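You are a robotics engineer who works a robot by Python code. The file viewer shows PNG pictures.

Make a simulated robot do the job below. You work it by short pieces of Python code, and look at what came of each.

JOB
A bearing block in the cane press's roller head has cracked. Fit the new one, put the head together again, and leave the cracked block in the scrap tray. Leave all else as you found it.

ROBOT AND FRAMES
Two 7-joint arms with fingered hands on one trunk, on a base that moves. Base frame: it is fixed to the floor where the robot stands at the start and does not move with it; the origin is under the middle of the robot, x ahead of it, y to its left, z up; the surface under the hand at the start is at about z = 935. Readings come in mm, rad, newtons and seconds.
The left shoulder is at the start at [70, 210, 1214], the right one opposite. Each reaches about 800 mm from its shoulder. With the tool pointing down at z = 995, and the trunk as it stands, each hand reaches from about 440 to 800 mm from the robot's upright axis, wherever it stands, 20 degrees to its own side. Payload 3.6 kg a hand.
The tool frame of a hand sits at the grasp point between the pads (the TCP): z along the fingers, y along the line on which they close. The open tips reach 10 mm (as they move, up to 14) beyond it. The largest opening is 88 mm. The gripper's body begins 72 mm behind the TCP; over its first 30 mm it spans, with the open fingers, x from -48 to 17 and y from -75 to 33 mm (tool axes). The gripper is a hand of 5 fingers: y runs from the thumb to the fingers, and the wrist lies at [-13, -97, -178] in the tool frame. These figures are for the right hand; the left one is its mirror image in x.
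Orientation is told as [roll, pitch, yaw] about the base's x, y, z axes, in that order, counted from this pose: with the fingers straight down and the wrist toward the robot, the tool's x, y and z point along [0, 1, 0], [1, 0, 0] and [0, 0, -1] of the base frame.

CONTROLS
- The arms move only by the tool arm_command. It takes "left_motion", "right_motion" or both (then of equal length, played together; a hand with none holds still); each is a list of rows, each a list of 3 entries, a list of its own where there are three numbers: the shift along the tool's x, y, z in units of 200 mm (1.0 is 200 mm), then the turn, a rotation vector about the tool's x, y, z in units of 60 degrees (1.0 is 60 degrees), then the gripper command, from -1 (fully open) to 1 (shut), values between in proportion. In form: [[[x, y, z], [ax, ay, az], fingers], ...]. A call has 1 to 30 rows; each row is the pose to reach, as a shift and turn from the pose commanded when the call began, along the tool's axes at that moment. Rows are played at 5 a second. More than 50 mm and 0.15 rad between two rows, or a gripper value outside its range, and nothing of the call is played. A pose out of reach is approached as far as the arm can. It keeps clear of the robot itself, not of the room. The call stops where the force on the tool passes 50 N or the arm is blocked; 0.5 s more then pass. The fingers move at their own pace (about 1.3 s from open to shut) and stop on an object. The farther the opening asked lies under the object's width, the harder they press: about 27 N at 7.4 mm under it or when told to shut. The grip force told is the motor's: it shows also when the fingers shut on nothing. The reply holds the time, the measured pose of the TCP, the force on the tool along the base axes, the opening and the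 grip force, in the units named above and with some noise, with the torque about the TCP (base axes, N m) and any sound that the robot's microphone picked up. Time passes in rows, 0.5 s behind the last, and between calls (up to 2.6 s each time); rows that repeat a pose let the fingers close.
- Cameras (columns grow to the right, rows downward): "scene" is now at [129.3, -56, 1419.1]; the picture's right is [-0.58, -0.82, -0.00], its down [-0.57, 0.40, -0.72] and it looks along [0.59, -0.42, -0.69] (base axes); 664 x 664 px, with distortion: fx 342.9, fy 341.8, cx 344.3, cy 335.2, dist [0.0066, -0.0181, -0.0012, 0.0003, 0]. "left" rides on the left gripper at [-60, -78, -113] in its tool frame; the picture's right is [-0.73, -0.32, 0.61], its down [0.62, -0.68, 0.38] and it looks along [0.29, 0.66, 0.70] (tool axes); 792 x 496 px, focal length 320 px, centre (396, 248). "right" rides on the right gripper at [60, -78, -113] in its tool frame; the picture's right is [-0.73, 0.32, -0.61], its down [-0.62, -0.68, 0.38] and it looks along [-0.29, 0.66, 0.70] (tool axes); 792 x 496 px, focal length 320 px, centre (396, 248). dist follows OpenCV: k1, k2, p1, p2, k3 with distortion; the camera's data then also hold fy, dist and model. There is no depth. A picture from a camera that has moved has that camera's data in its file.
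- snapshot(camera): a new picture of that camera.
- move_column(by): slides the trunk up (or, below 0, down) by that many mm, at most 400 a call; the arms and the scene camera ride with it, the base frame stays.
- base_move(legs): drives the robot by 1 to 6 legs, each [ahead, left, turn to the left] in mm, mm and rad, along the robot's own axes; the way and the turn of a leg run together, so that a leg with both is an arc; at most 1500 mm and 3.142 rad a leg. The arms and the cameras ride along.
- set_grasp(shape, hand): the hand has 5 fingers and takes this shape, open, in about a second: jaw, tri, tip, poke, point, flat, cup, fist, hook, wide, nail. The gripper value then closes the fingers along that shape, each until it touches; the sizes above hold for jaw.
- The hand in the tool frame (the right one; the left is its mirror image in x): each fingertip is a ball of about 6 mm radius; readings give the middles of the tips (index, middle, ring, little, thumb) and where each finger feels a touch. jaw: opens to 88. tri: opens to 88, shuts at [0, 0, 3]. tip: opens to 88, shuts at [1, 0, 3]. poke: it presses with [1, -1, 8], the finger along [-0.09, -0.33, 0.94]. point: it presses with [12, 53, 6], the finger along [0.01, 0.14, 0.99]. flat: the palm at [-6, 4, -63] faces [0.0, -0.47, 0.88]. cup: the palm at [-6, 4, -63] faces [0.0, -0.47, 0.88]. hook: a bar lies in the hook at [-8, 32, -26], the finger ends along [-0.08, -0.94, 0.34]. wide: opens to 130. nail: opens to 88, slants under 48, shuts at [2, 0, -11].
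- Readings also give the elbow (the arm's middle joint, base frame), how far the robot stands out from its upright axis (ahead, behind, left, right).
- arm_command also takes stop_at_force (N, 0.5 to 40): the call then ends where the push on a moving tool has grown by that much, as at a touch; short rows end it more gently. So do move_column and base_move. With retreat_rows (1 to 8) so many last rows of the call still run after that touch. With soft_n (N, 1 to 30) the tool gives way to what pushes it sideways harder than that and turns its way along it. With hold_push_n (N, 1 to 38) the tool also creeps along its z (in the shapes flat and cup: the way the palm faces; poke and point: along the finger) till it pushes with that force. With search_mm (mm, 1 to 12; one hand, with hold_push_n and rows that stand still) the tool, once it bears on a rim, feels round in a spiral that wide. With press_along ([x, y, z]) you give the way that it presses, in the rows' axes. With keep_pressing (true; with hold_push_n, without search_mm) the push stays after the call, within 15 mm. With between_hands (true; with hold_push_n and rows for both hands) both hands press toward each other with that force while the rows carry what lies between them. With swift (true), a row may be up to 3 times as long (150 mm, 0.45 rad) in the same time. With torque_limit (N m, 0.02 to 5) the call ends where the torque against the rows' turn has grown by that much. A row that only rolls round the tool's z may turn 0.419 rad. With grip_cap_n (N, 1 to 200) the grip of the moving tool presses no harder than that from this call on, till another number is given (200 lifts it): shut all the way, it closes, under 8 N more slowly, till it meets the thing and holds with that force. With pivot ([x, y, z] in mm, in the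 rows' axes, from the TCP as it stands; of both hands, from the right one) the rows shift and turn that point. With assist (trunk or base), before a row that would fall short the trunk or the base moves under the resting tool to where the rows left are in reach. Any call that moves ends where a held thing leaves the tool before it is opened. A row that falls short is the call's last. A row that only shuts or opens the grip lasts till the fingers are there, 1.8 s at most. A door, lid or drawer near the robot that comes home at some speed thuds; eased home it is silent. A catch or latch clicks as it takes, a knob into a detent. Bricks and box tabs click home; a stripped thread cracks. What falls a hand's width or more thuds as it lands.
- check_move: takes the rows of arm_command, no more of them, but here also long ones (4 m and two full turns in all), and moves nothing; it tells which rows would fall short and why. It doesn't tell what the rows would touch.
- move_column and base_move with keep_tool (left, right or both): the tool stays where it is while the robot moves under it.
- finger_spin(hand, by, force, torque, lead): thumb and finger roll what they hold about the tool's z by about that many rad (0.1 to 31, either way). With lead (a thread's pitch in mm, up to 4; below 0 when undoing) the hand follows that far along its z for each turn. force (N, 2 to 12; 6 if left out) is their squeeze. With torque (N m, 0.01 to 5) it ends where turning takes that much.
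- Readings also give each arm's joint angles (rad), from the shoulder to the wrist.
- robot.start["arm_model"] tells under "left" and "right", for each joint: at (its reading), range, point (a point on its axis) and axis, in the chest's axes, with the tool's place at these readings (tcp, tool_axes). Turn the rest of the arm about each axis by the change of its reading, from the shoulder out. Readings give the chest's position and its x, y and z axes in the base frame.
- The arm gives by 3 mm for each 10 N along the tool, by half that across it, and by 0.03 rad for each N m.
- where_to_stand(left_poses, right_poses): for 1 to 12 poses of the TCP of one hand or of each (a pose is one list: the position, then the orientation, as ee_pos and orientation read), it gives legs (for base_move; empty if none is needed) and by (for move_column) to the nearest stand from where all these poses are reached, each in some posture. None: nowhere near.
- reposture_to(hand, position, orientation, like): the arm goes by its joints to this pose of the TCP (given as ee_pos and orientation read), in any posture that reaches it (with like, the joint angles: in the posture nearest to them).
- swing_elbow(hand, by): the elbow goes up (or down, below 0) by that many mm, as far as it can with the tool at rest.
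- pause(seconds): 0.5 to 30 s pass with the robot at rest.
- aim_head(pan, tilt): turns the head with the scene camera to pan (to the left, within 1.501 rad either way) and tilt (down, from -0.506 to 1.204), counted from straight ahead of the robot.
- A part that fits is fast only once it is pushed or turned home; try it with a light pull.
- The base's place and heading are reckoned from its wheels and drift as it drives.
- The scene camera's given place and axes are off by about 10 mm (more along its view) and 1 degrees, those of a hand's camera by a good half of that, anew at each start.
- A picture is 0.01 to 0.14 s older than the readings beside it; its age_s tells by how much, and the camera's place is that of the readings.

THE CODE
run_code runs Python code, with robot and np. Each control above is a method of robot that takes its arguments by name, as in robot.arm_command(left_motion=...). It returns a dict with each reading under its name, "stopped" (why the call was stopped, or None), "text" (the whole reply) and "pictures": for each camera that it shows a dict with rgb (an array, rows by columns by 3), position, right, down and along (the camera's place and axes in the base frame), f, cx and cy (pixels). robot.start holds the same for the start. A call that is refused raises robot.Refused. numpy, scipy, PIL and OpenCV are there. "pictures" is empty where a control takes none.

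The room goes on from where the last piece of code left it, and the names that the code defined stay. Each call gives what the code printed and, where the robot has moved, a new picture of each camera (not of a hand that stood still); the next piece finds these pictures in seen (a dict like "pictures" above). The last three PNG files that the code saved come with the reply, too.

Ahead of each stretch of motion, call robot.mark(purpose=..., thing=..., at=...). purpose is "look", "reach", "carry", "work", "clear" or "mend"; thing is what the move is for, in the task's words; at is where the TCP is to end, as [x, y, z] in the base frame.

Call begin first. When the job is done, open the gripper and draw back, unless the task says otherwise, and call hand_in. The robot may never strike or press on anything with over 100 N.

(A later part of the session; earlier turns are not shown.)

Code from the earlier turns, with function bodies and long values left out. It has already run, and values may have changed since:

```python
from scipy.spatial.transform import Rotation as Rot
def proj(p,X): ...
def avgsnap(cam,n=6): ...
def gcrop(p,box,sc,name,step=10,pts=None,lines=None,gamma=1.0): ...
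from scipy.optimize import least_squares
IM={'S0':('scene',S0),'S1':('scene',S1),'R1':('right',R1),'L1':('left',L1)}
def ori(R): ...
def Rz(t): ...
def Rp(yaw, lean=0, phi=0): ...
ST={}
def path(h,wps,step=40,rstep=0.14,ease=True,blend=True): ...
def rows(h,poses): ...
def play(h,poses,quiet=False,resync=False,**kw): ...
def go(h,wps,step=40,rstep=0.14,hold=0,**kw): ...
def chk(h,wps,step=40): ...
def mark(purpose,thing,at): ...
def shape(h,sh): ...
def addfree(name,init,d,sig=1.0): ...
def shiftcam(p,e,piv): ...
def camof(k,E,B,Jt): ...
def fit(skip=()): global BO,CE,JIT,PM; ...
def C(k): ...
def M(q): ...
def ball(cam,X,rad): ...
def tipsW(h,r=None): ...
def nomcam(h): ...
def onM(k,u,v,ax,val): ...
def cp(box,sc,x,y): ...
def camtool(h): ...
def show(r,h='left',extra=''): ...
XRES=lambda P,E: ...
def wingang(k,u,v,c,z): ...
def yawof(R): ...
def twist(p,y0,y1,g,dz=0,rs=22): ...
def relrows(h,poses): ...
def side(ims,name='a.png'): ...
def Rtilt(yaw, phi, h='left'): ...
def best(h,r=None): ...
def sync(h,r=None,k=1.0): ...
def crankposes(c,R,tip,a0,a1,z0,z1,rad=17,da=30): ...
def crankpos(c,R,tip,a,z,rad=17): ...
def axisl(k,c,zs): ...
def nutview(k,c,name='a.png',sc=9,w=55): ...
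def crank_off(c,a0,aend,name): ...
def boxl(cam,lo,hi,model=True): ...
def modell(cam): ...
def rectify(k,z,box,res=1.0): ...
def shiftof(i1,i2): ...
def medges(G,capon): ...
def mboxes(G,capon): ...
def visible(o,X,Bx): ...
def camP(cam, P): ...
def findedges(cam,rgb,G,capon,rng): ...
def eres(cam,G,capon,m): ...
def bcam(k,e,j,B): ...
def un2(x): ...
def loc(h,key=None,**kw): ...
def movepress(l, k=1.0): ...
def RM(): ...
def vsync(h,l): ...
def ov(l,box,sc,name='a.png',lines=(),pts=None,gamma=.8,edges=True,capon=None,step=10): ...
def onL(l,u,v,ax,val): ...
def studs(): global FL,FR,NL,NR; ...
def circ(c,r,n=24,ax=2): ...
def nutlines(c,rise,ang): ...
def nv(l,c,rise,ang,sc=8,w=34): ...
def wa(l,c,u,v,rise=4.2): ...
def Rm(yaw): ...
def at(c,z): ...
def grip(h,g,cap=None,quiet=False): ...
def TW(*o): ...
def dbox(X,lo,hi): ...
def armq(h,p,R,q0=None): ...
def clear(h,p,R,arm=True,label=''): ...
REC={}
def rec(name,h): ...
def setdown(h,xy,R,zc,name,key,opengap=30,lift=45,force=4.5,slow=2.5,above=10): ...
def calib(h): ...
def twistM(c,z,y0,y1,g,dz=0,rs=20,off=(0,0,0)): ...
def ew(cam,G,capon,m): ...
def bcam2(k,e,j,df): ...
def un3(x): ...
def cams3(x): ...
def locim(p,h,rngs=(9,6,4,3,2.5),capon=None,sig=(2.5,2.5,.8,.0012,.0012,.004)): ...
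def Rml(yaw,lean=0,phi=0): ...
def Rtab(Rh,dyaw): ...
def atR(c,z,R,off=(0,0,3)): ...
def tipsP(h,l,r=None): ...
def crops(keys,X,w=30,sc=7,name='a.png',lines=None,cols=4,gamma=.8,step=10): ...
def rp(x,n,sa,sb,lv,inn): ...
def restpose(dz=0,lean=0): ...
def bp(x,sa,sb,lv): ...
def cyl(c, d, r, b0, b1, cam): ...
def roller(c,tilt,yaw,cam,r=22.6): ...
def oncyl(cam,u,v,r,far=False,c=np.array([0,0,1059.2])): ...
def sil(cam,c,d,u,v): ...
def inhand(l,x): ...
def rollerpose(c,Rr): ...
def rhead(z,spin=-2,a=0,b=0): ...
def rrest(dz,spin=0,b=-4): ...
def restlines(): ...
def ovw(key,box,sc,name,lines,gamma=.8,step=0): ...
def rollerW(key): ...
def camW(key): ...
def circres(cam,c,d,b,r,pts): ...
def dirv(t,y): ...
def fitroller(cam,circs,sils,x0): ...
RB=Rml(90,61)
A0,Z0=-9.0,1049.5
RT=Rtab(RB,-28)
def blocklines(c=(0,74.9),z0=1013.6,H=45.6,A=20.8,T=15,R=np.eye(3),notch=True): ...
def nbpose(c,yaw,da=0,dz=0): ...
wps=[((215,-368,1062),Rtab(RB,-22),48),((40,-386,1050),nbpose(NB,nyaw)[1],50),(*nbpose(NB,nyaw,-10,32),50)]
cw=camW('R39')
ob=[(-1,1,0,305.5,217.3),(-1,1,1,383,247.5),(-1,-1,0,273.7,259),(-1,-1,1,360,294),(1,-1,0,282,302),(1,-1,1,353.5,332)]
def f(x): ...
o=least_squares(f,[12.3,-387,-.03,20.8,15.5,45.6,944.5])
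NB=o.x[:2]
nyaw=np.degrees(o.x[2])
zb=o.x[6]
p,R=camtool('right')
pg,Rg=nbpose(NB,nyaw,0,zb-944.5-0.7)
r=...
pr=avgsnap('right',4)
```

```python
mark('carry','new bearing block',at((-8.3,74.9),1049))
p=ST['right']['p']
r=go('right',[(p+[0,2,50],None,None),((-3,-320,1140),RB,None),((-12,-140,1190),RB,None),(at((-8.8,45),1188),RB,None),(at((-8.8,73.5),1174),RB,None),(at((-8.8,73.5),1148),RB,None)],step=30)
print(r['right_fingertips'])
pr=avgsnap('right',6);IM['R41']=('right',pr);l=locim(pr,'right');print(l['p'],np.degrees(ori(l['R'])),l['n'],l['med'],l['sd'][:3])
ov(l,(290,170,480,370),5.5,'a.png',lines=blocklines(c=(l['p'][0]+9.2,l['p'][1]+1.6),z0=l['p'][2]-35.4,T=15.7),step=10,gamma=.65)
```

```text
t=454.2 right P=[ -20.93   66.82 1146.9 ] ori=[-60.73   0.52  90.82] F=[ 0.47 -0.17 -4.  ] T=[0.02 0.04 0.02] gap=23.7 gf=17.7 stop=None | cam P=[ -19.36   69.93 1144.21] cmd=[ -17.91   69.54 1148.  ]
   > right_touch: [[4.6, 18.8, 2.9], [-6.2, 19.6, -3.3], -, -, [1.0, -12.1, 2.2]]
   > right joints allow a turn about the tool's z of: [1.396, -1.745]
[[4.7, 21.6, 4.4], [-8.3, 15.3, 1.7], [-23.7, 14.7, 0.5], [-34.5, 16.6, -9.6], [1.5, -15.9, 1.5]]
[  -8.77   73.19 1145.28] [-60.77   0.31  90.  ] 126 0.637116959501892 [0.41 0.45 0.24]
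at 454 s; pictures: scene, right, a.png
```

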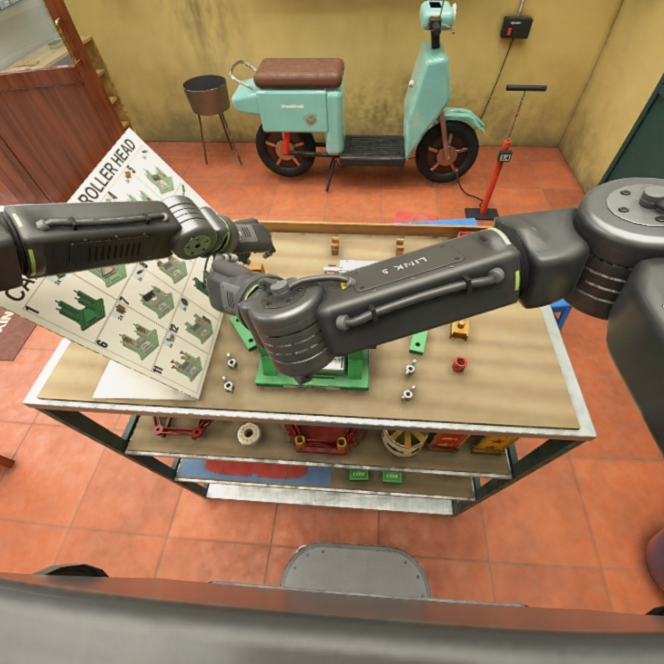

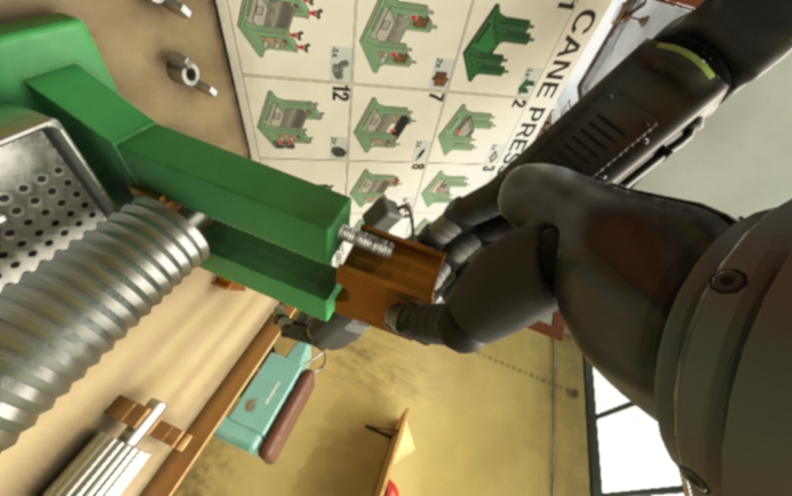

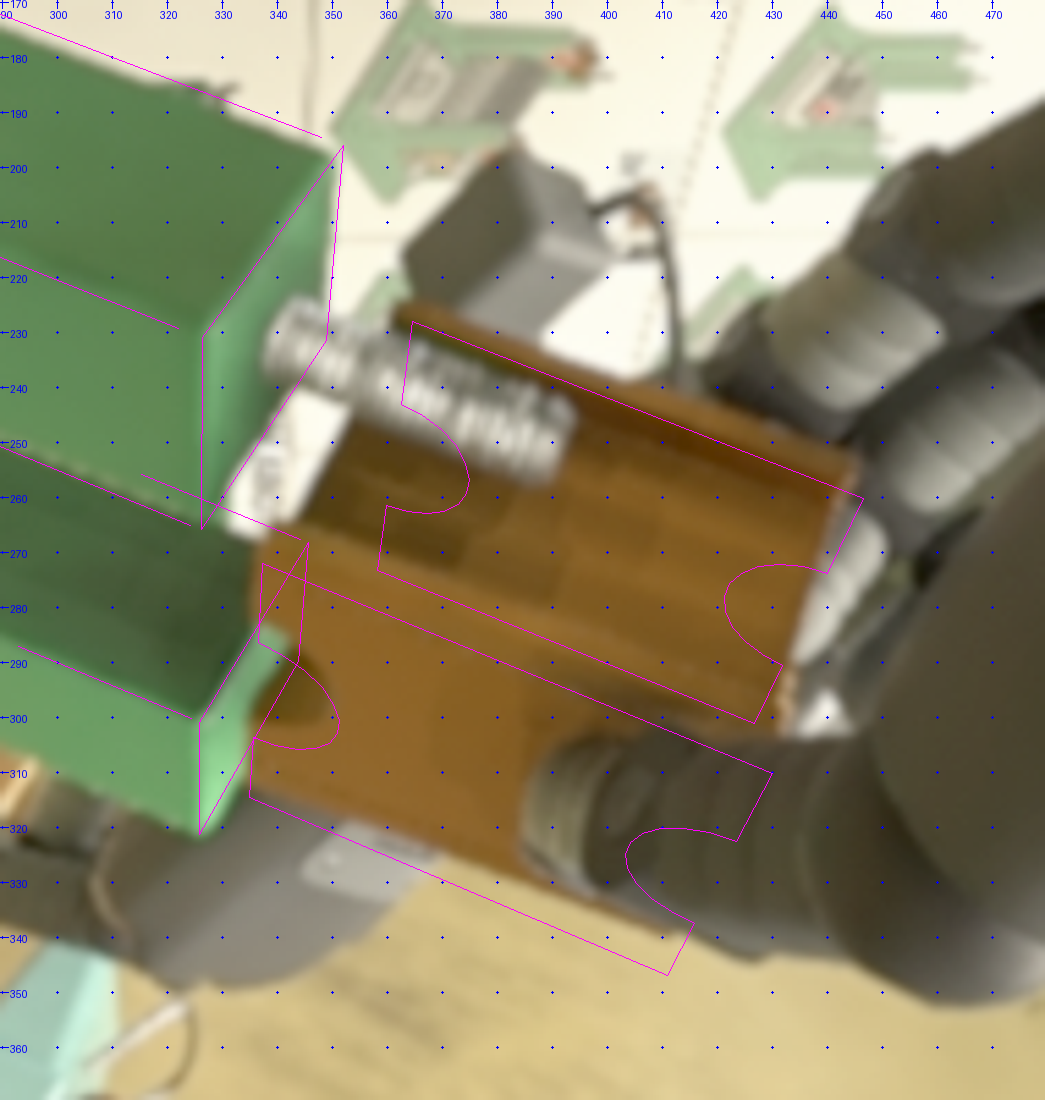

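```python
from scipy.ndimage import map_coordinates, gaussian_filter
def edgefit(cam,rgb,segs,x0,pose,rngs=(6,4,2.5,2),prior=None,thr=3,name=None,box=None,sc=5):
    """segs: list of (A,B) in object frame; pose(x)->(R,t)"""
    img=gaussian_filter(rgb.astype(float),(0.7,0.7,0));x=np.array(x0,float)
    S=[];T=[];I=[]
    for i,(A,B) in enumerate(segs):
        A=np.array(A,float);B=np.array(B,float);n=max(2,int(np.linalg.norm(B-A)/1.5))
        for t in (np.arange(n)+.5)/n: S.append(A+(B-A)*t);T.append((B-A)/np.linalg.norm(B-A));I.append(i)
    S=np.array(S);T=np.array(T);I=np.array(I)
    for rng in rngs:
        R,t=pose(x);Q=proj(cam,S@R.T+t);Q2=proj(cam,(S+T*.2)@R.T+t);D=Q2-Q;D/=np.linalg.norm(D,axis=1)[:,None];N=np.c_[-D[:,1],D[:,0]]
        s=np.arange(-rng-1,rng+1.01,.25);P=Q[:,None]+N[:,None]*s[None,:,None]
        V=np.stack([np.mean([map_coordinates(img[...,c],[P[...,1]+D[:,None,1]*k,P[...,0]+D[:,None,0]*k],order=1) for k in(-1,0,1)],0) for c in range(3)],-1)
        g=np.linalg.norm(V[:,4:]-V[:,:-4],axis=2);sm=s[2:-2];gw=g*np.exp(-.5*(sm/(rng*1.2))**2);j=gw.argmax(1);ok=(g[np.arange(len(j)),j]>thr)&(j>0)&(j<len(sm)-1)
        Mq=Q+N*sm[j][:,None]
        def f(x):
            R,t=pose(x);e=((proj(cam,S@R.T+t)-Mq)*N).sum(1)[ok]
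            return np.r_[np.sign(e)*np.sqrt(np.log1p(e**2))*.6,prior(x) if prior else []]
        o=least_squares(f,x,x_scale='jac');x=o.x
    R,t=pose(x);e=((proj(cam,S@R.T+t)-Mq)*N).sum(1);sd=np.sqrt(np.diag(np.linalg.pinv(o.jac.T@o.jac)))
    im=None
    if box is not None: im=gcrop(rgb,box,sc,name,step=0,gamma=.65,pts=Mq[ok],lines=[[tuple(q) for q in proj(cam,np.array(sg,float)@R.T+t)] for sg in segs])
    return dict(x=x,sd=sd,res=[round(float(np.median(e[ok&(I==i)])),2) if (ok&(I==i)).any() else None for i in range(len(segs))],im=im)
A_,T_,H_=20.85,15.7,45.6
arc=[(8.5*np.cos(u),-T_,8.5*np.sin(u)) for u in np.linspace(.3,np.pi-.6,6)]
BS=[((-A_,T_,2),(-A_,T_,44)),((A_,-T_,2),(A_,-T_,30)),((-A_+1,-T_,0),(-9.5,-T_,0)),((9.5,-T_,0),(A_-1,-T_,0)),((-16,-5,0),(-16,4,0)),((-16,-5,H_),(-16,10,H_)),((-A_,T_-2.4,20),(-A_,T_-2.4,42))]+list(zip(arc[:-1],arc[1:]))
def pose6(x): return Rot.from_rotvec(x[3:6]).as_matrix(),x[:3]
cw=camW('R40');x40=np.r_[NB,zb,0,0,np.radians(nyaw)]
f40=edgefit(cw,IM['R40'][1]['rgb'],BS,x40,pose6,prior=lambda x:(x-x40)/[2,2,2,.05,.05,.05],box=(320,210,470,360))
print(f40['x'][:3]-x40[:3],np.degrees(f40['x'][3:]-x40[3:]),f40['sd'][:3],np.degrees(f40['sd'][3:]),f40['res'])
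x41=np.r_[l['p'][0]+9.0,l['p'][1]+2.9,l['p'][2]-35.6,0,0,0]
f41=edgefit(l['cam'],IM['R41'][1]['rgb'],BS,x41,pose6,prior=lambda x:(x-x41)/[2,1,2,.05,.05,.05],box=(320,210,470,360))
print(f41['x'][:3],np.degrees(f41['x'][3:]),f41['sd'][:3],np.degrees(f41['sd'][3:]),f41['res'])
side([f40['im'],f41['im']],'a.png')
```

```text
[-1.2  -0.17  0.32] [-0.43 -0.07 -1.43] [0.72 0.54 0.24] [0.97 0.92 0.97] [0.04, 0.03, 0.24, 0.03, -0.2, -0.01, -0.42, 0.11, 0.48, 0.85, 0.61, 0.39]
[  -1.18   75.81 1108.46] [-1.43 -0.37  0.2 ] [0.65 0.5  0.25] [0.96 0.9  0.91] [0.49, 0.03, -0.08, -0.23, -0.48, -0.27, -0.52, -0.02, 0.22, 0.88, 0.43, 0.08]
at 454 s; pictures: a.png
```

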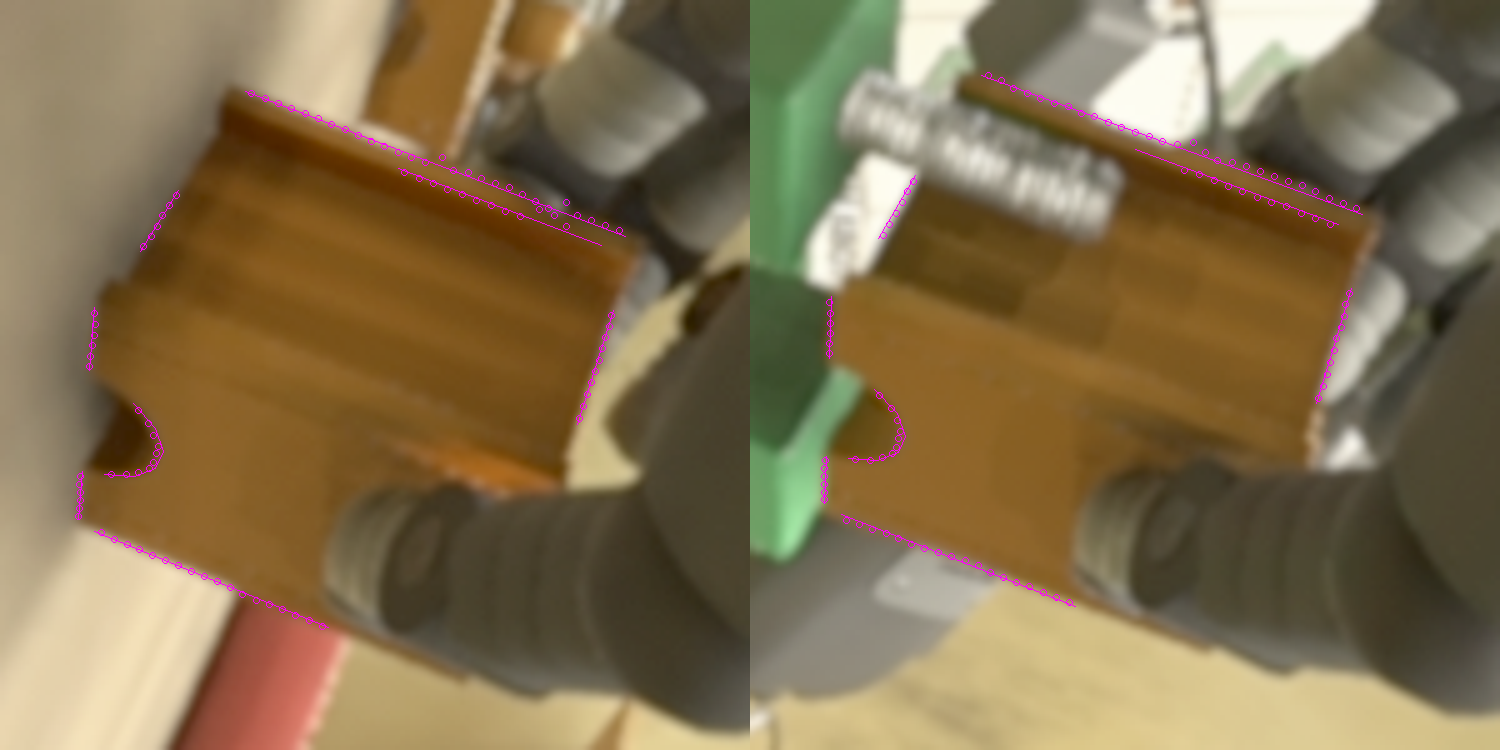

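```python
vsync('right',l)
Rb=Rot.from_rotvec(f41['x'][3:]*0.75).as_matrix();tb=f41['x'][:3]+[0.5,0,0]
BH=dict(p=l['R'].T@(tb-l['p']),R=l['R'].T@Rb)
def bpose(z,a=0,b=74.9,Rr=np.eye(3),BH_=None):
    B=BH_ or BH;R=Rr@B['R'].T;return M(np.array([a,b,z])-R@B['p']),RM()@R
print(bpose(1108)[0]-ST['right']['p'])
ps=[(*bpose(z),16) for z in(1108,1107,1105.5,1104,1102,1100,1097.5,1095,1091,1086,1081,1076,1071,1066,1061,1056,1051,1046,1041,1036,1031,1026,1021,1018,1016,1014,1012,1010,1008)]
r=play('right',ps,stop_at_force=6.5)
print(r['right_fingertips'])
l=loc('right','R42')
ov(l,(230,130,520,400),4,'a.png',lines=blocklines(T=15.7),step=0,gamma=.65)
```

```text
[ 0.86 -1.57 -0.48]
t=460.6 right P=[ -18.75   66.88 1049.6 ] ori=[-60.73  -0.69  90.71] F=[ 0.72 -0.61  0.2 ] T=[ 0.11 -0.01  0.01] gap=23.2 gf=17.9 stop=stopped in row 29 (right hand): the force on the tool changed by as much as was asked; the commanded pose now lies on the row's line, as far along as the tool got | cam P=[ -17.65   67.42 1050.21] cmd=[ -18.2    67.15 1049.9 ]
   > right_touch: [[3.0, 19.3, 2.4], [-7.8, 17.5, 0.0], -, -, [-1.3, -11.3, 2.0]]
   > right joints allow a turn about the tool's z of: [1.396, -1.396]
   > stopped in row 29 (right hand): the force on the tool changed by as much as was asked; the commanded pose now lies on the row's line, as far along as the tool got
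[[3.4, 22.6, 2.7], [-9.9, 15.4, 2.2], [-23.7, 14.7, 0.5], [-34.5, 16.6, -9.6], [-1.3, -16.0, 1.5]]
loc right: tool in head frame [  -7.8    71.52 1050.99] ori [-60.73  -0.8   89.98] corr [0.63 0.32 0.69] [ 0.02 -0.03 -0.08] n=72 med=0.48 sd=[0.4  0.5  0.27]
at 461 s; pictures: scene, right, a.png
```

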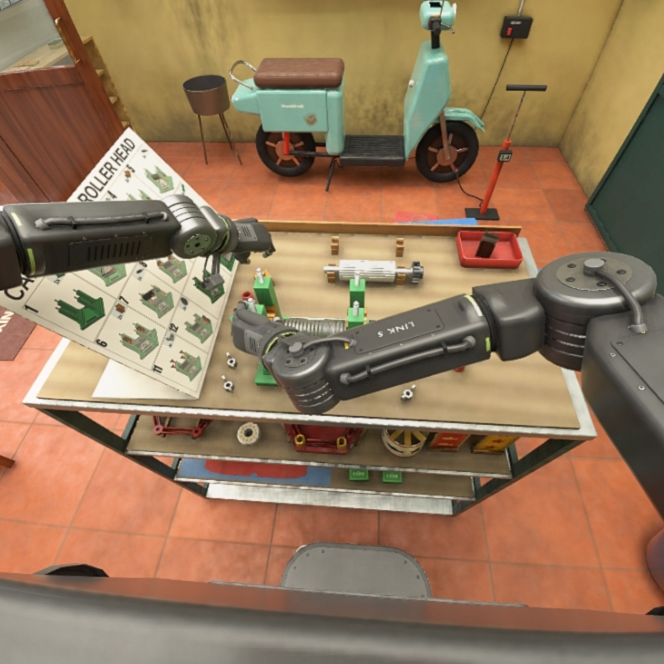

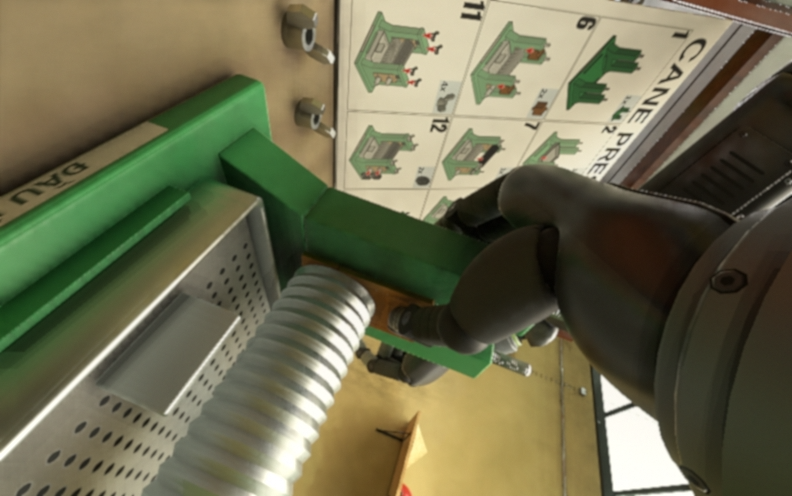

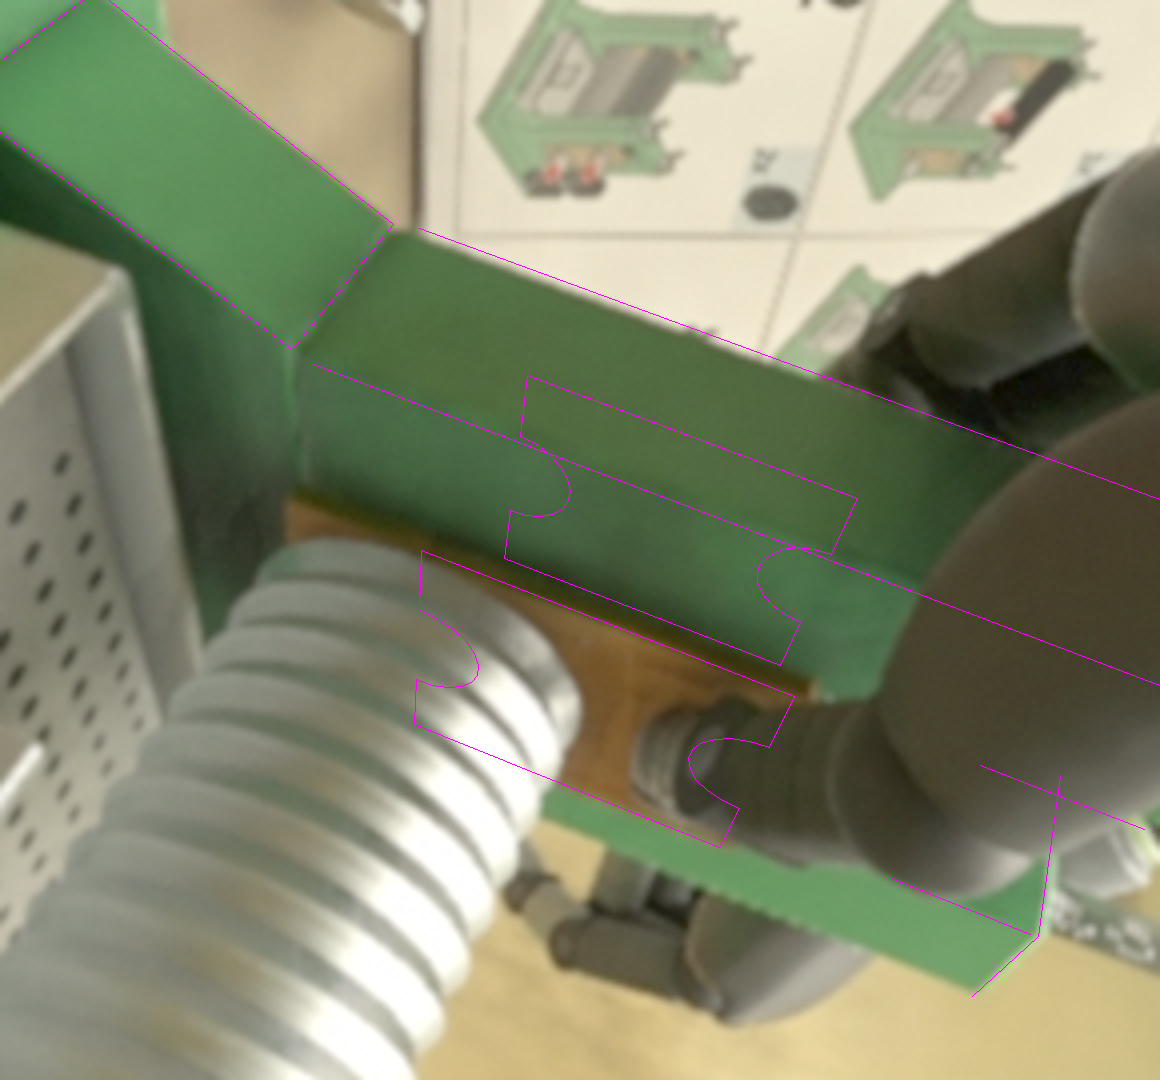

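```python
vsync('right',l)
mark('clear','new bearing block',at((A0-14,74.9),1150))
r=grip('right',44,quiet=True)
r=go('right',[(at((A0-9,74.9),1066),RB,46),(at((A0-14,74.9),1150),RB,48)],step=20,quiet=True)
l=loc('right','R43')
ov(l,(130,130,420,400),4,'a.png',lines=blocklines(T=15.7),step=0,gamma=.65)
# roller's place on the rests, from the picture taken when leaving it
cw=camW('R33')
x=fitroller(cw,[(57.3,22.8,[(309,226),(296,240),(280,256),(258,279)]),(90.3,8,[(228,221),(235,210),(244,205)])],[(22.8,[(340,255),(380,292),(415,325)]),(22.3,[(290,305),(330,336),(365,364)]),(8,[(256,213),(285,243)])],[191,-95,970.8,0,0])
```

```text
loc right: tool in head frame [ -22.23   75.77 1148.38] ori [-60.48  -0.09  89.99] corr [ 2.07  0.52 -0.3 ] [ 0.05  0.03 -0.13] n=133 med=0.71 sd=[0.42 0.49 0.25]
centre [196.91 -90.98 958.52] tilt,yaw [6.73 3.91] rms 2.06656994885385 sd [0.95 0.43 1.69] [1.01 0.62]
at 464 s; pictures: scene, right, a.png
```

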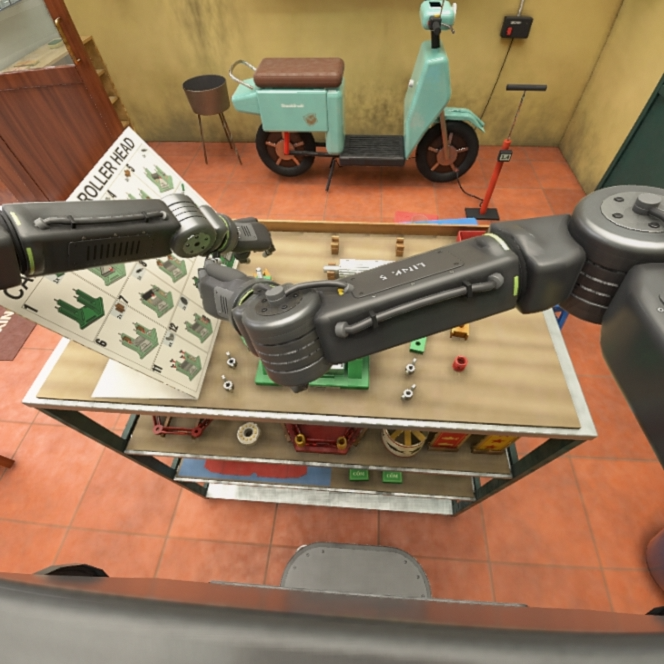

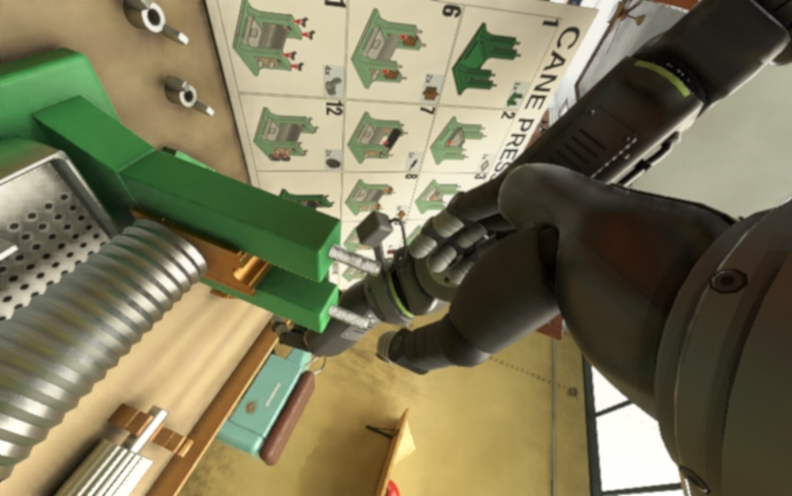

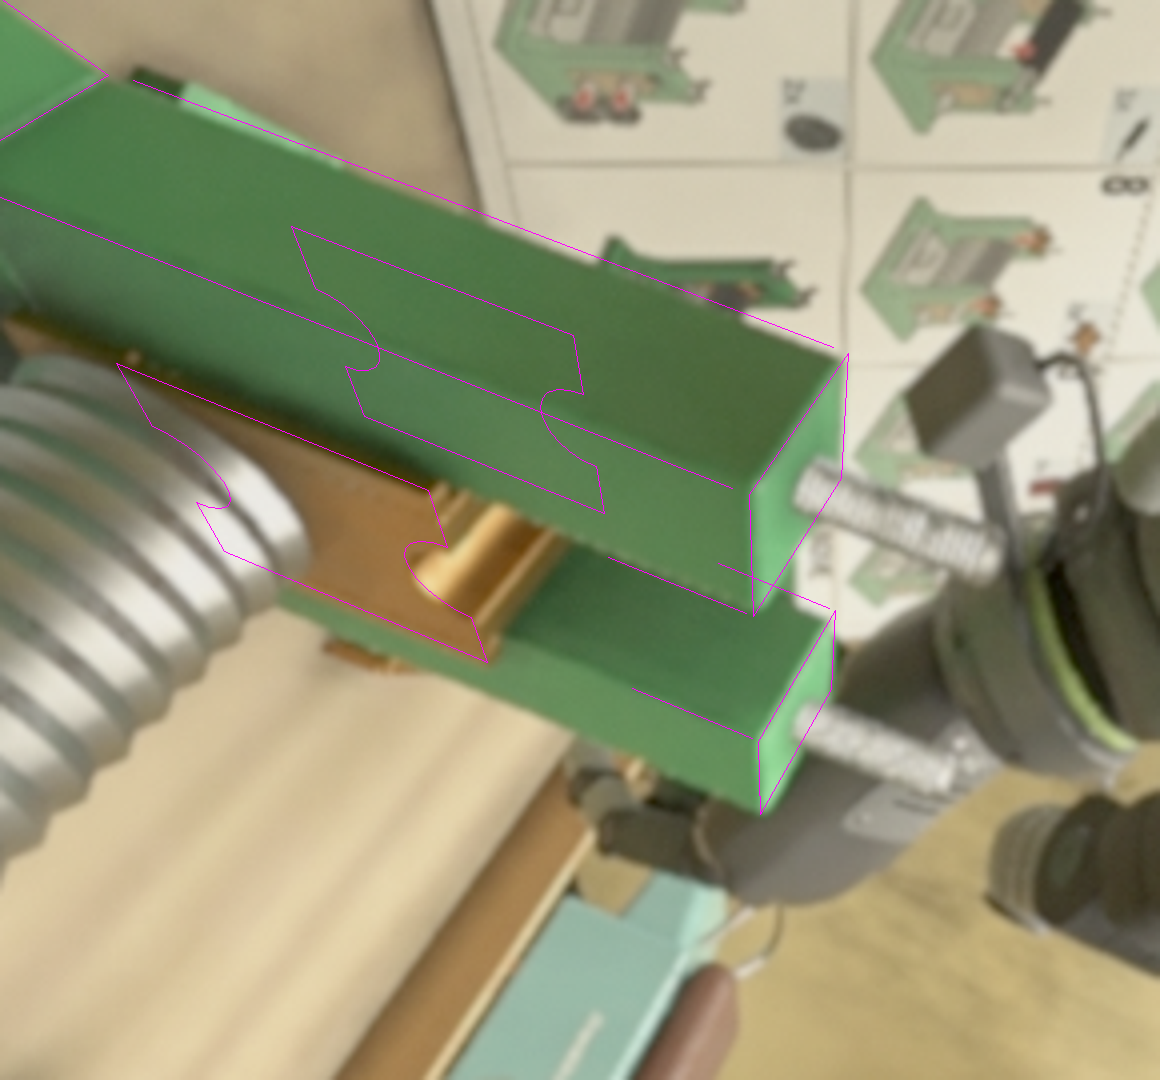

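```python
def fitb(cam,circs,a=190.9,z=970.8):
    o=least_squares(lambda x:np.concatenate([circres(cam,np.array([a+x[1],x[0],z]),np.array([0,1.,0]),b,r,np.array(p,float)) for b,r,p in circs]+[[x[1]/1.]]),[-95,0],diff_step=1e-4);return o.x,o.fun
print(fitb(cw,[(57.3,22.8,[(309,226),(296,240),(280,256),(258,279)])]))
bR=fitb(cw,[(57.3,22.8,[(309,226),(296,240),(280,256),(258,279)])])[0][0]
RG=Rp(0,-3)
mark('reach','upper roller',[190.9,bR-14.5,962])
vsync('right',l)
wps=[((-15,30,1190),Rml(82,52),52),((80,-55,1195),Rp(50,24),58),((174,-102,1130),Rp(16,2),62),((191,bR-14.5,1050),RG,62),((191,bR-14.5,1005),RG,62)]
chk('right',wps+[((191,bR-14.5,960),RG,62)])
r=go('right',wps,step=36,rstep=.135)
pr=avgsnap('right',4);IM['R44']=('right',pr);cw=camW('R44')
ovw('R44',(200,110,540,460),3,'a.png',restlines()+cyl([190.9,bR,970.8],[0,1,0],22.8,-57.8,57.3,cw)+cyl([190.9,bR,970.8],[0,1,0],8,57.3,90.3,cw),step=10)
```

```text
(array([-94.1,  -0. ]), array([-0.02, -0.15, -0.01, -0.18, -0.  ]))
every row is in reach
right fingertips at the last pose, as now bent (base frame): [[697.0, -349.0, 959.0], [694.0, -363.0, 959.0], [690.0, -376.0, 962.0], [689.0, -389.0, 973.0], [640.0, -337.0, 962.0]]
t=468.5 right P=[ 190.21 -109.02 1008.4 ] ori=[-0.06  2.69  0.06] F=[ 0.68 -0.83 -0.7 ] T=[-0.02 -0.02  0.01] gap=60.8 gf=0.0 stop=None | cam P=[ 191.19 -109.58 1007.08] cmd=[ 191.  -108.6 1005. ]
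   > right joints allow a turn about the tool's z of: [0.524, -0.873]
at 468 s; pictures: scene, right, a.png
```

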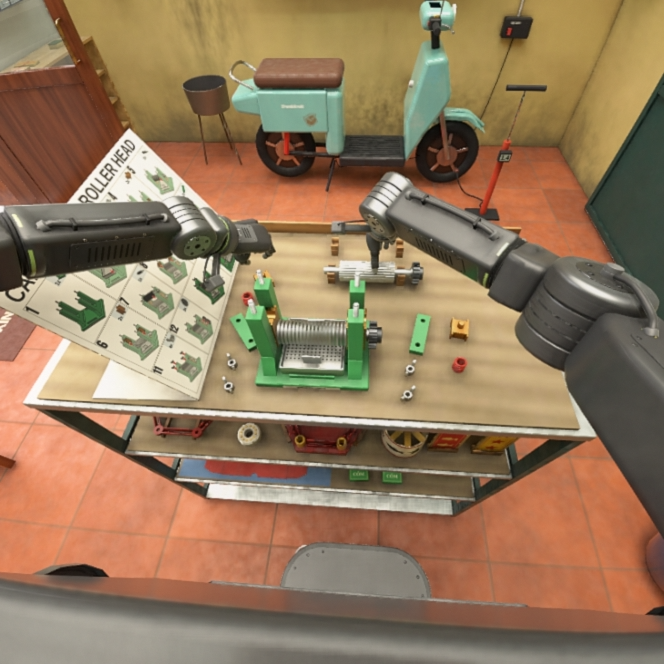

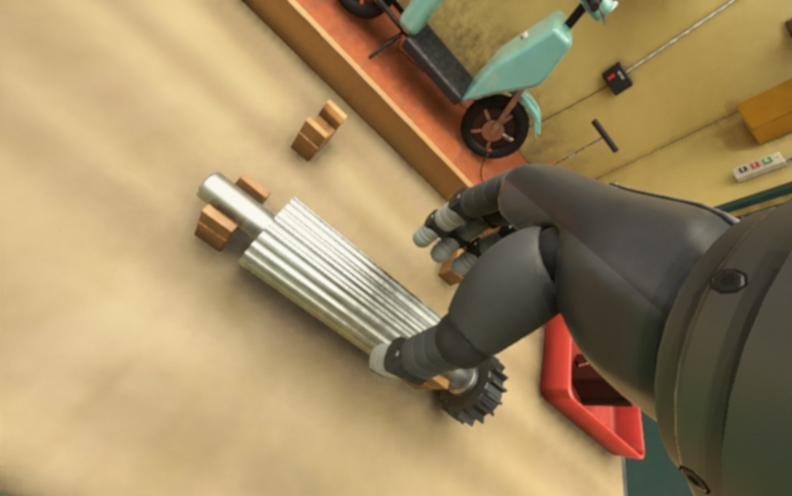

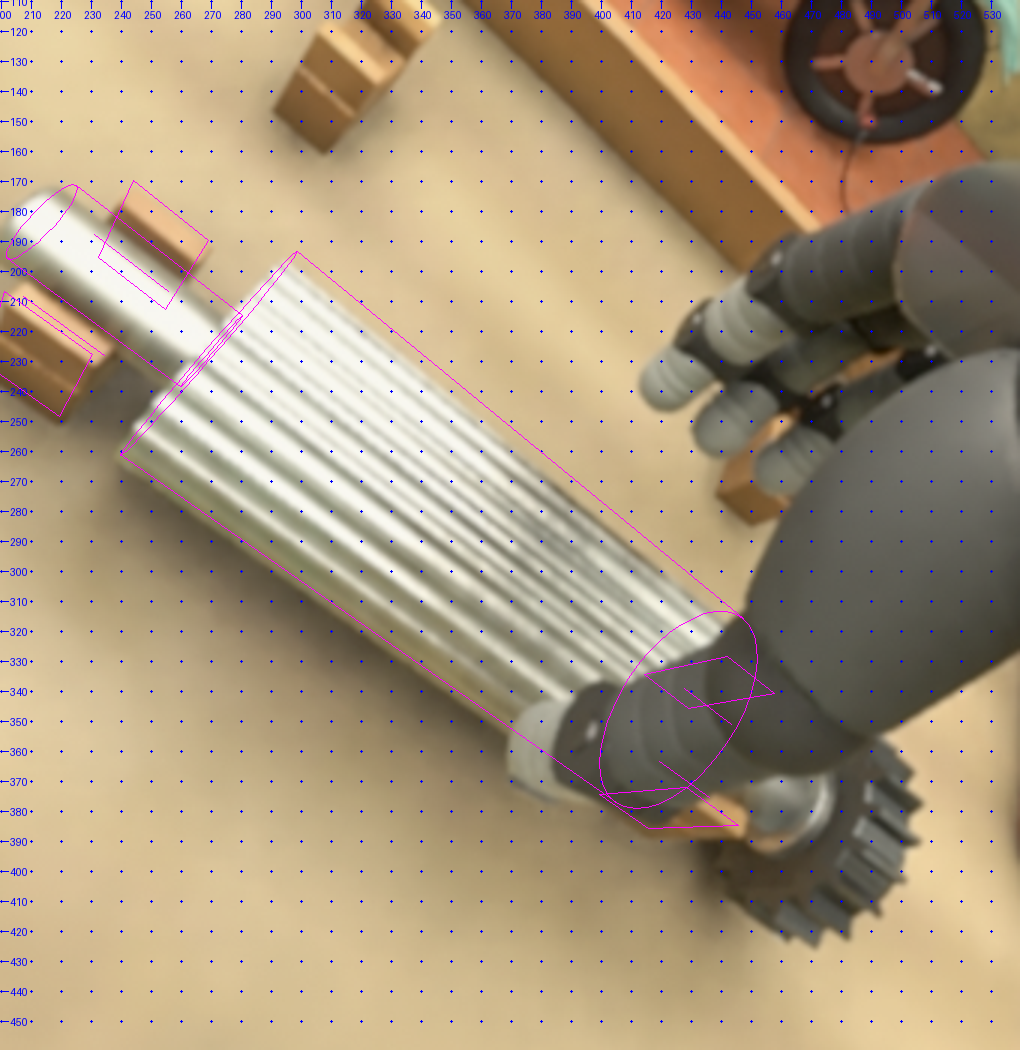

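```python
p,R=camtool('right');ST['right']['p']=p;ST['right']['R']=R
r=go('right',[((190.2,bR-14.5,960.5),RG,60)],step=6,stop_at_force=6)
if not r['stopped']:
    r=grip('right',0,30)
    pr=avgsnap('right',4);IM['R45']=('right',pr)
    mark('carry','upper roller',at((0,-14.5),1048))
    p=ST['right']['p']
    r=go('right',[(p+[0,0,25],None,None)],step=4,hold=2,stop_at_force=28);print(r['right_fingertips'])
    pr=avgsnap('right',4);IM['R46']=('right',pr)
    side([gcrop(IM[k][1],(200,80,600,460),2.1,None,step=20) for k in('R45','R46')],'a.png')
```

```text
t=470.9 right P=[ 190.36 -109.81  961.2 ] ori=[-0.06  2.69  0.06] F=[ 0.03 -0.1   0.5 ] T=[-0.03  0.01 -0.01] gap=59.2 gf=0.0 stop=None | cam P=[ 190.64 -109.55  961.17] cmd=[ 190.2 -108.6  960.5]
   > right joints allow a turn about the tool's z of: [0.349, -0.698]
t=473.2 right P=[ 189.67 -109.61  958.9 ] ori=[-0.17  2.86  0.52] F=[-0.87 -0.9  -2.6 ] T=[-0.03 -0.03  0.18] gap=29.0 gf=26.8 stop=None | cam P=[ 190.49 -108.65  959.96] cmd=[ 190.2 -108.6  960.5]
   > left_mean force: [0.06, 0.05, 0.08]
   > right_mean force: [0.15, -0.11, -0.4]
   > right_touch: [[3.8, 18.5, 1.3], [-8.4, 17.6, 0.5], [-23.5, 19.2, -1.0], [-36.0, 20.8, -9.6], [0.1, -21.0, -2.0]]
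   > right joints allow a turn about the tool's z of: [0.524, -0.698]
[[3.8, 21.0, 3.1], [-9.2, 21.6, 3.3], [-23.2, 23.5, -0.6], [-36.3, 24.1, -10.8], [0.5, -23.0, 2.0]]
t=476.0 right P=[ 190.01 -110.03  986.8 ] ori=[-0.17  2.86  0.12] F=[ -1.1    0.49 -15.3 ] T=[-0.02  0.04  0.04] gap=27.4 gf=26.7 stop=None | cam P=[ 190.26 -110.01  986.24] cmd=[ 190.2 -108.6  985.5]
   > left_mean force: [0.24, 0.15, -0.17]
   > right_mean force: [0.2, 0.15, -15.67]
   > right_touch: [[6.6, 18.7, 0.8], [-9.2, 18.0, 1.4], [-23.2, 19.6, -0.6], [-34.6, 19.5, -10.0], [1.1, -21.3, -2.1]]
   > right joints allow a turn about the tool's z of: [0.524, -0.873]
[[6.0, 21.2, 2.7], [-9.2, 21.6, 3.3], [-23.2, 22.6, 0.3], [-35.0, 24.4, -10.1], [1.3, -22.9, 2.2]]
at 476 s; pictures: scene, right, a.png
```

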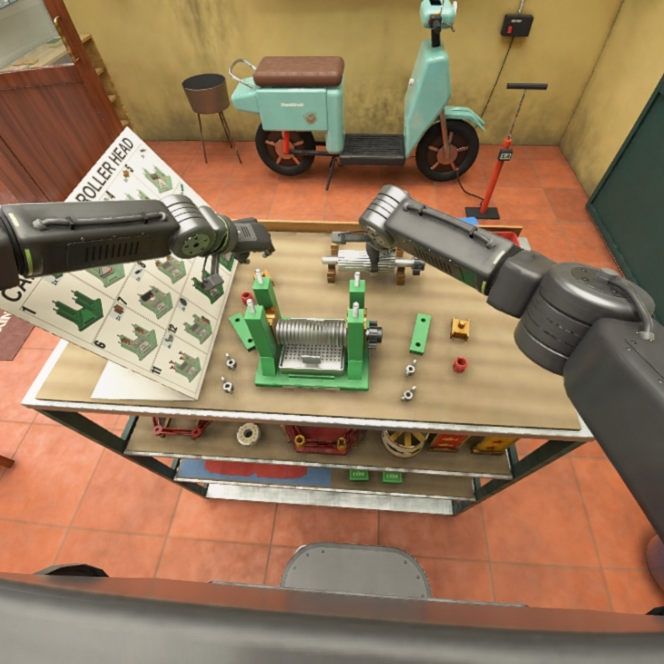

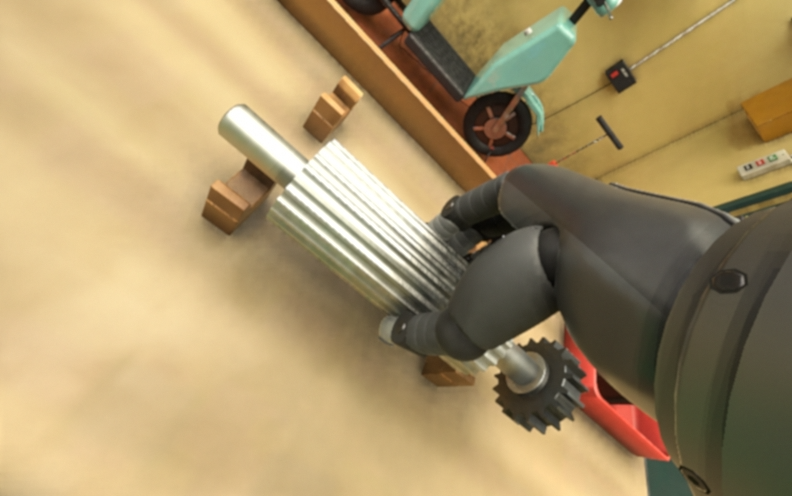

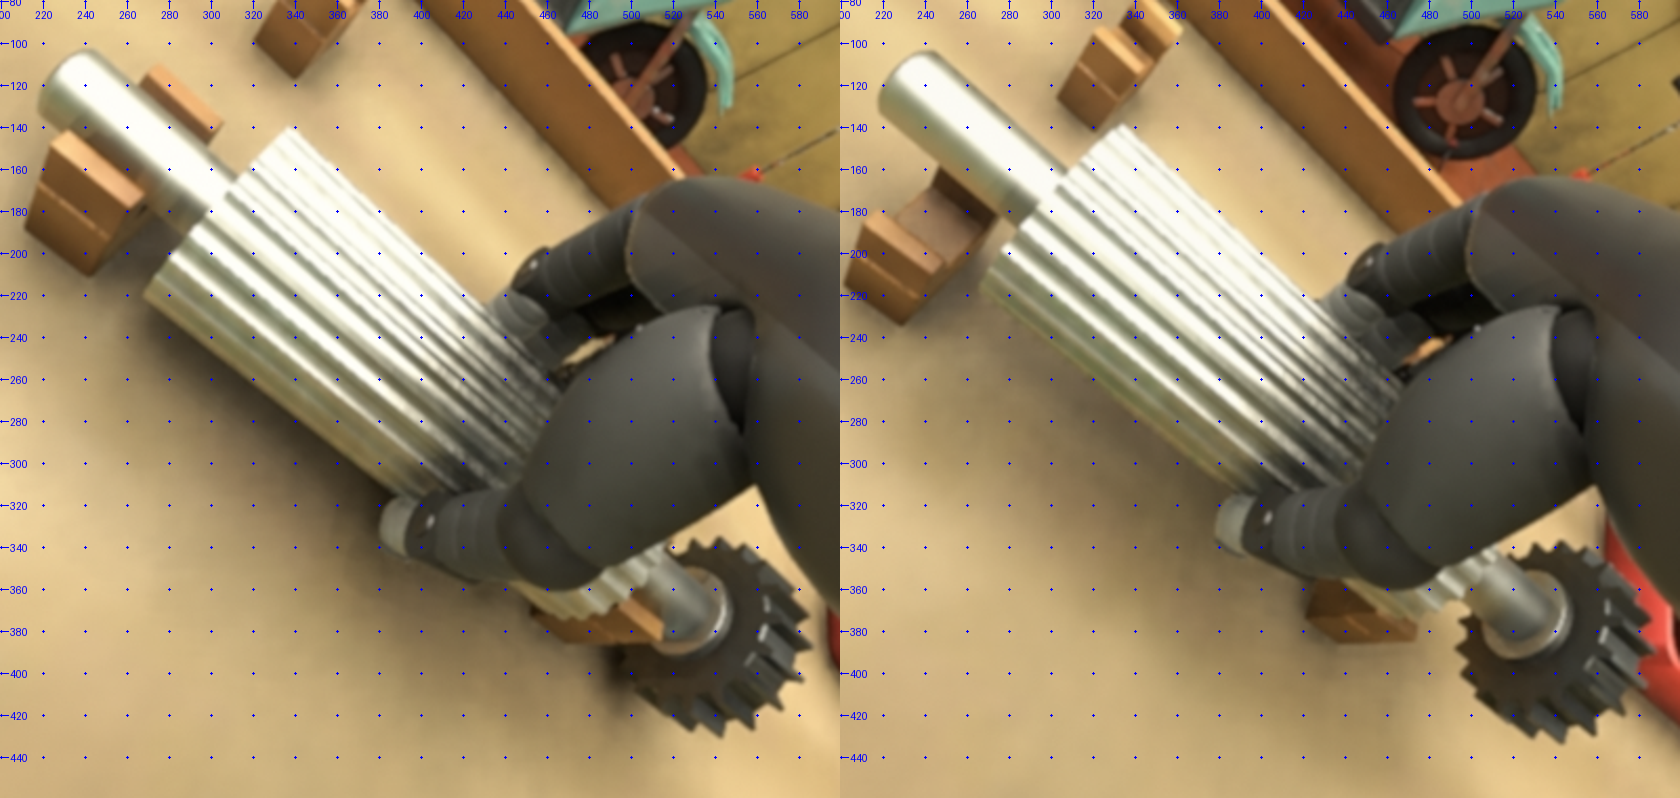

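```python
wps=[((190,-108,1070),Rp(0,-2),None),((160,-84,1135),Rp(0,-1),None),(at((75,-14.8),1147),Rml(0,0),None),(at((8,-14.8),1146),Rml(0,0),None),(at((0.5,-14.8),1126),Rml(0,0),None)]
r=go('right',wps,step=20,rstep=.05)
print(r['right_fingertips'])
pr=avgsnap('right',6);IM['R47']=('right',pr);l=locim(pr,'right');print(l['p'],np.degrees(ori(l['R'])),l['n'],l['med'],l['sd'][:3])
a=gcrop(pr,(205,90,400,300),4.2,None,gamma=.8);b=gcrop(pr,(440,310,610,450),5,None,gamma=.6);side([a,b],'a.png')
```

```text
t=481.6 right P=[  -9.99  -19.15 1126.1 ] ori=[-0.34  0.06  0.52] F=[ -0.26  -0.19 -15.5 ] T=[-0.08  0.02  0.02] gap=26.5 gf=27.0 stop=None | cam P=[  -7.37  -18.82 1125.69] cmd=[  -7.76  -18.67 1126.  ]
   > right_touch: [[5.5, 20.1, 1.2], [-9.0, 18.5, 2.4], [-23.6, 16.8, -0.9], [-35.7, 19.3, -11.7], [2.3, -20.9, -2.6]]
   > right joints allow a turn about the tool's z of: [0.873, -2.443]
[[4.5, 21.0, 3.4], [-9.2, 21.6, 3.3], [-23.1, 21.1, -0.2], [-36.2, 22.7, -10.4], [3.2, -23.1, 1.9]]
[   0.89  -14.46 1125.56] [-0.46  0.08 -0.16] 260 0.6700305782896723 [0.26 0.28 0.28]
at 482 s; pictures: scene, right, a.png
```

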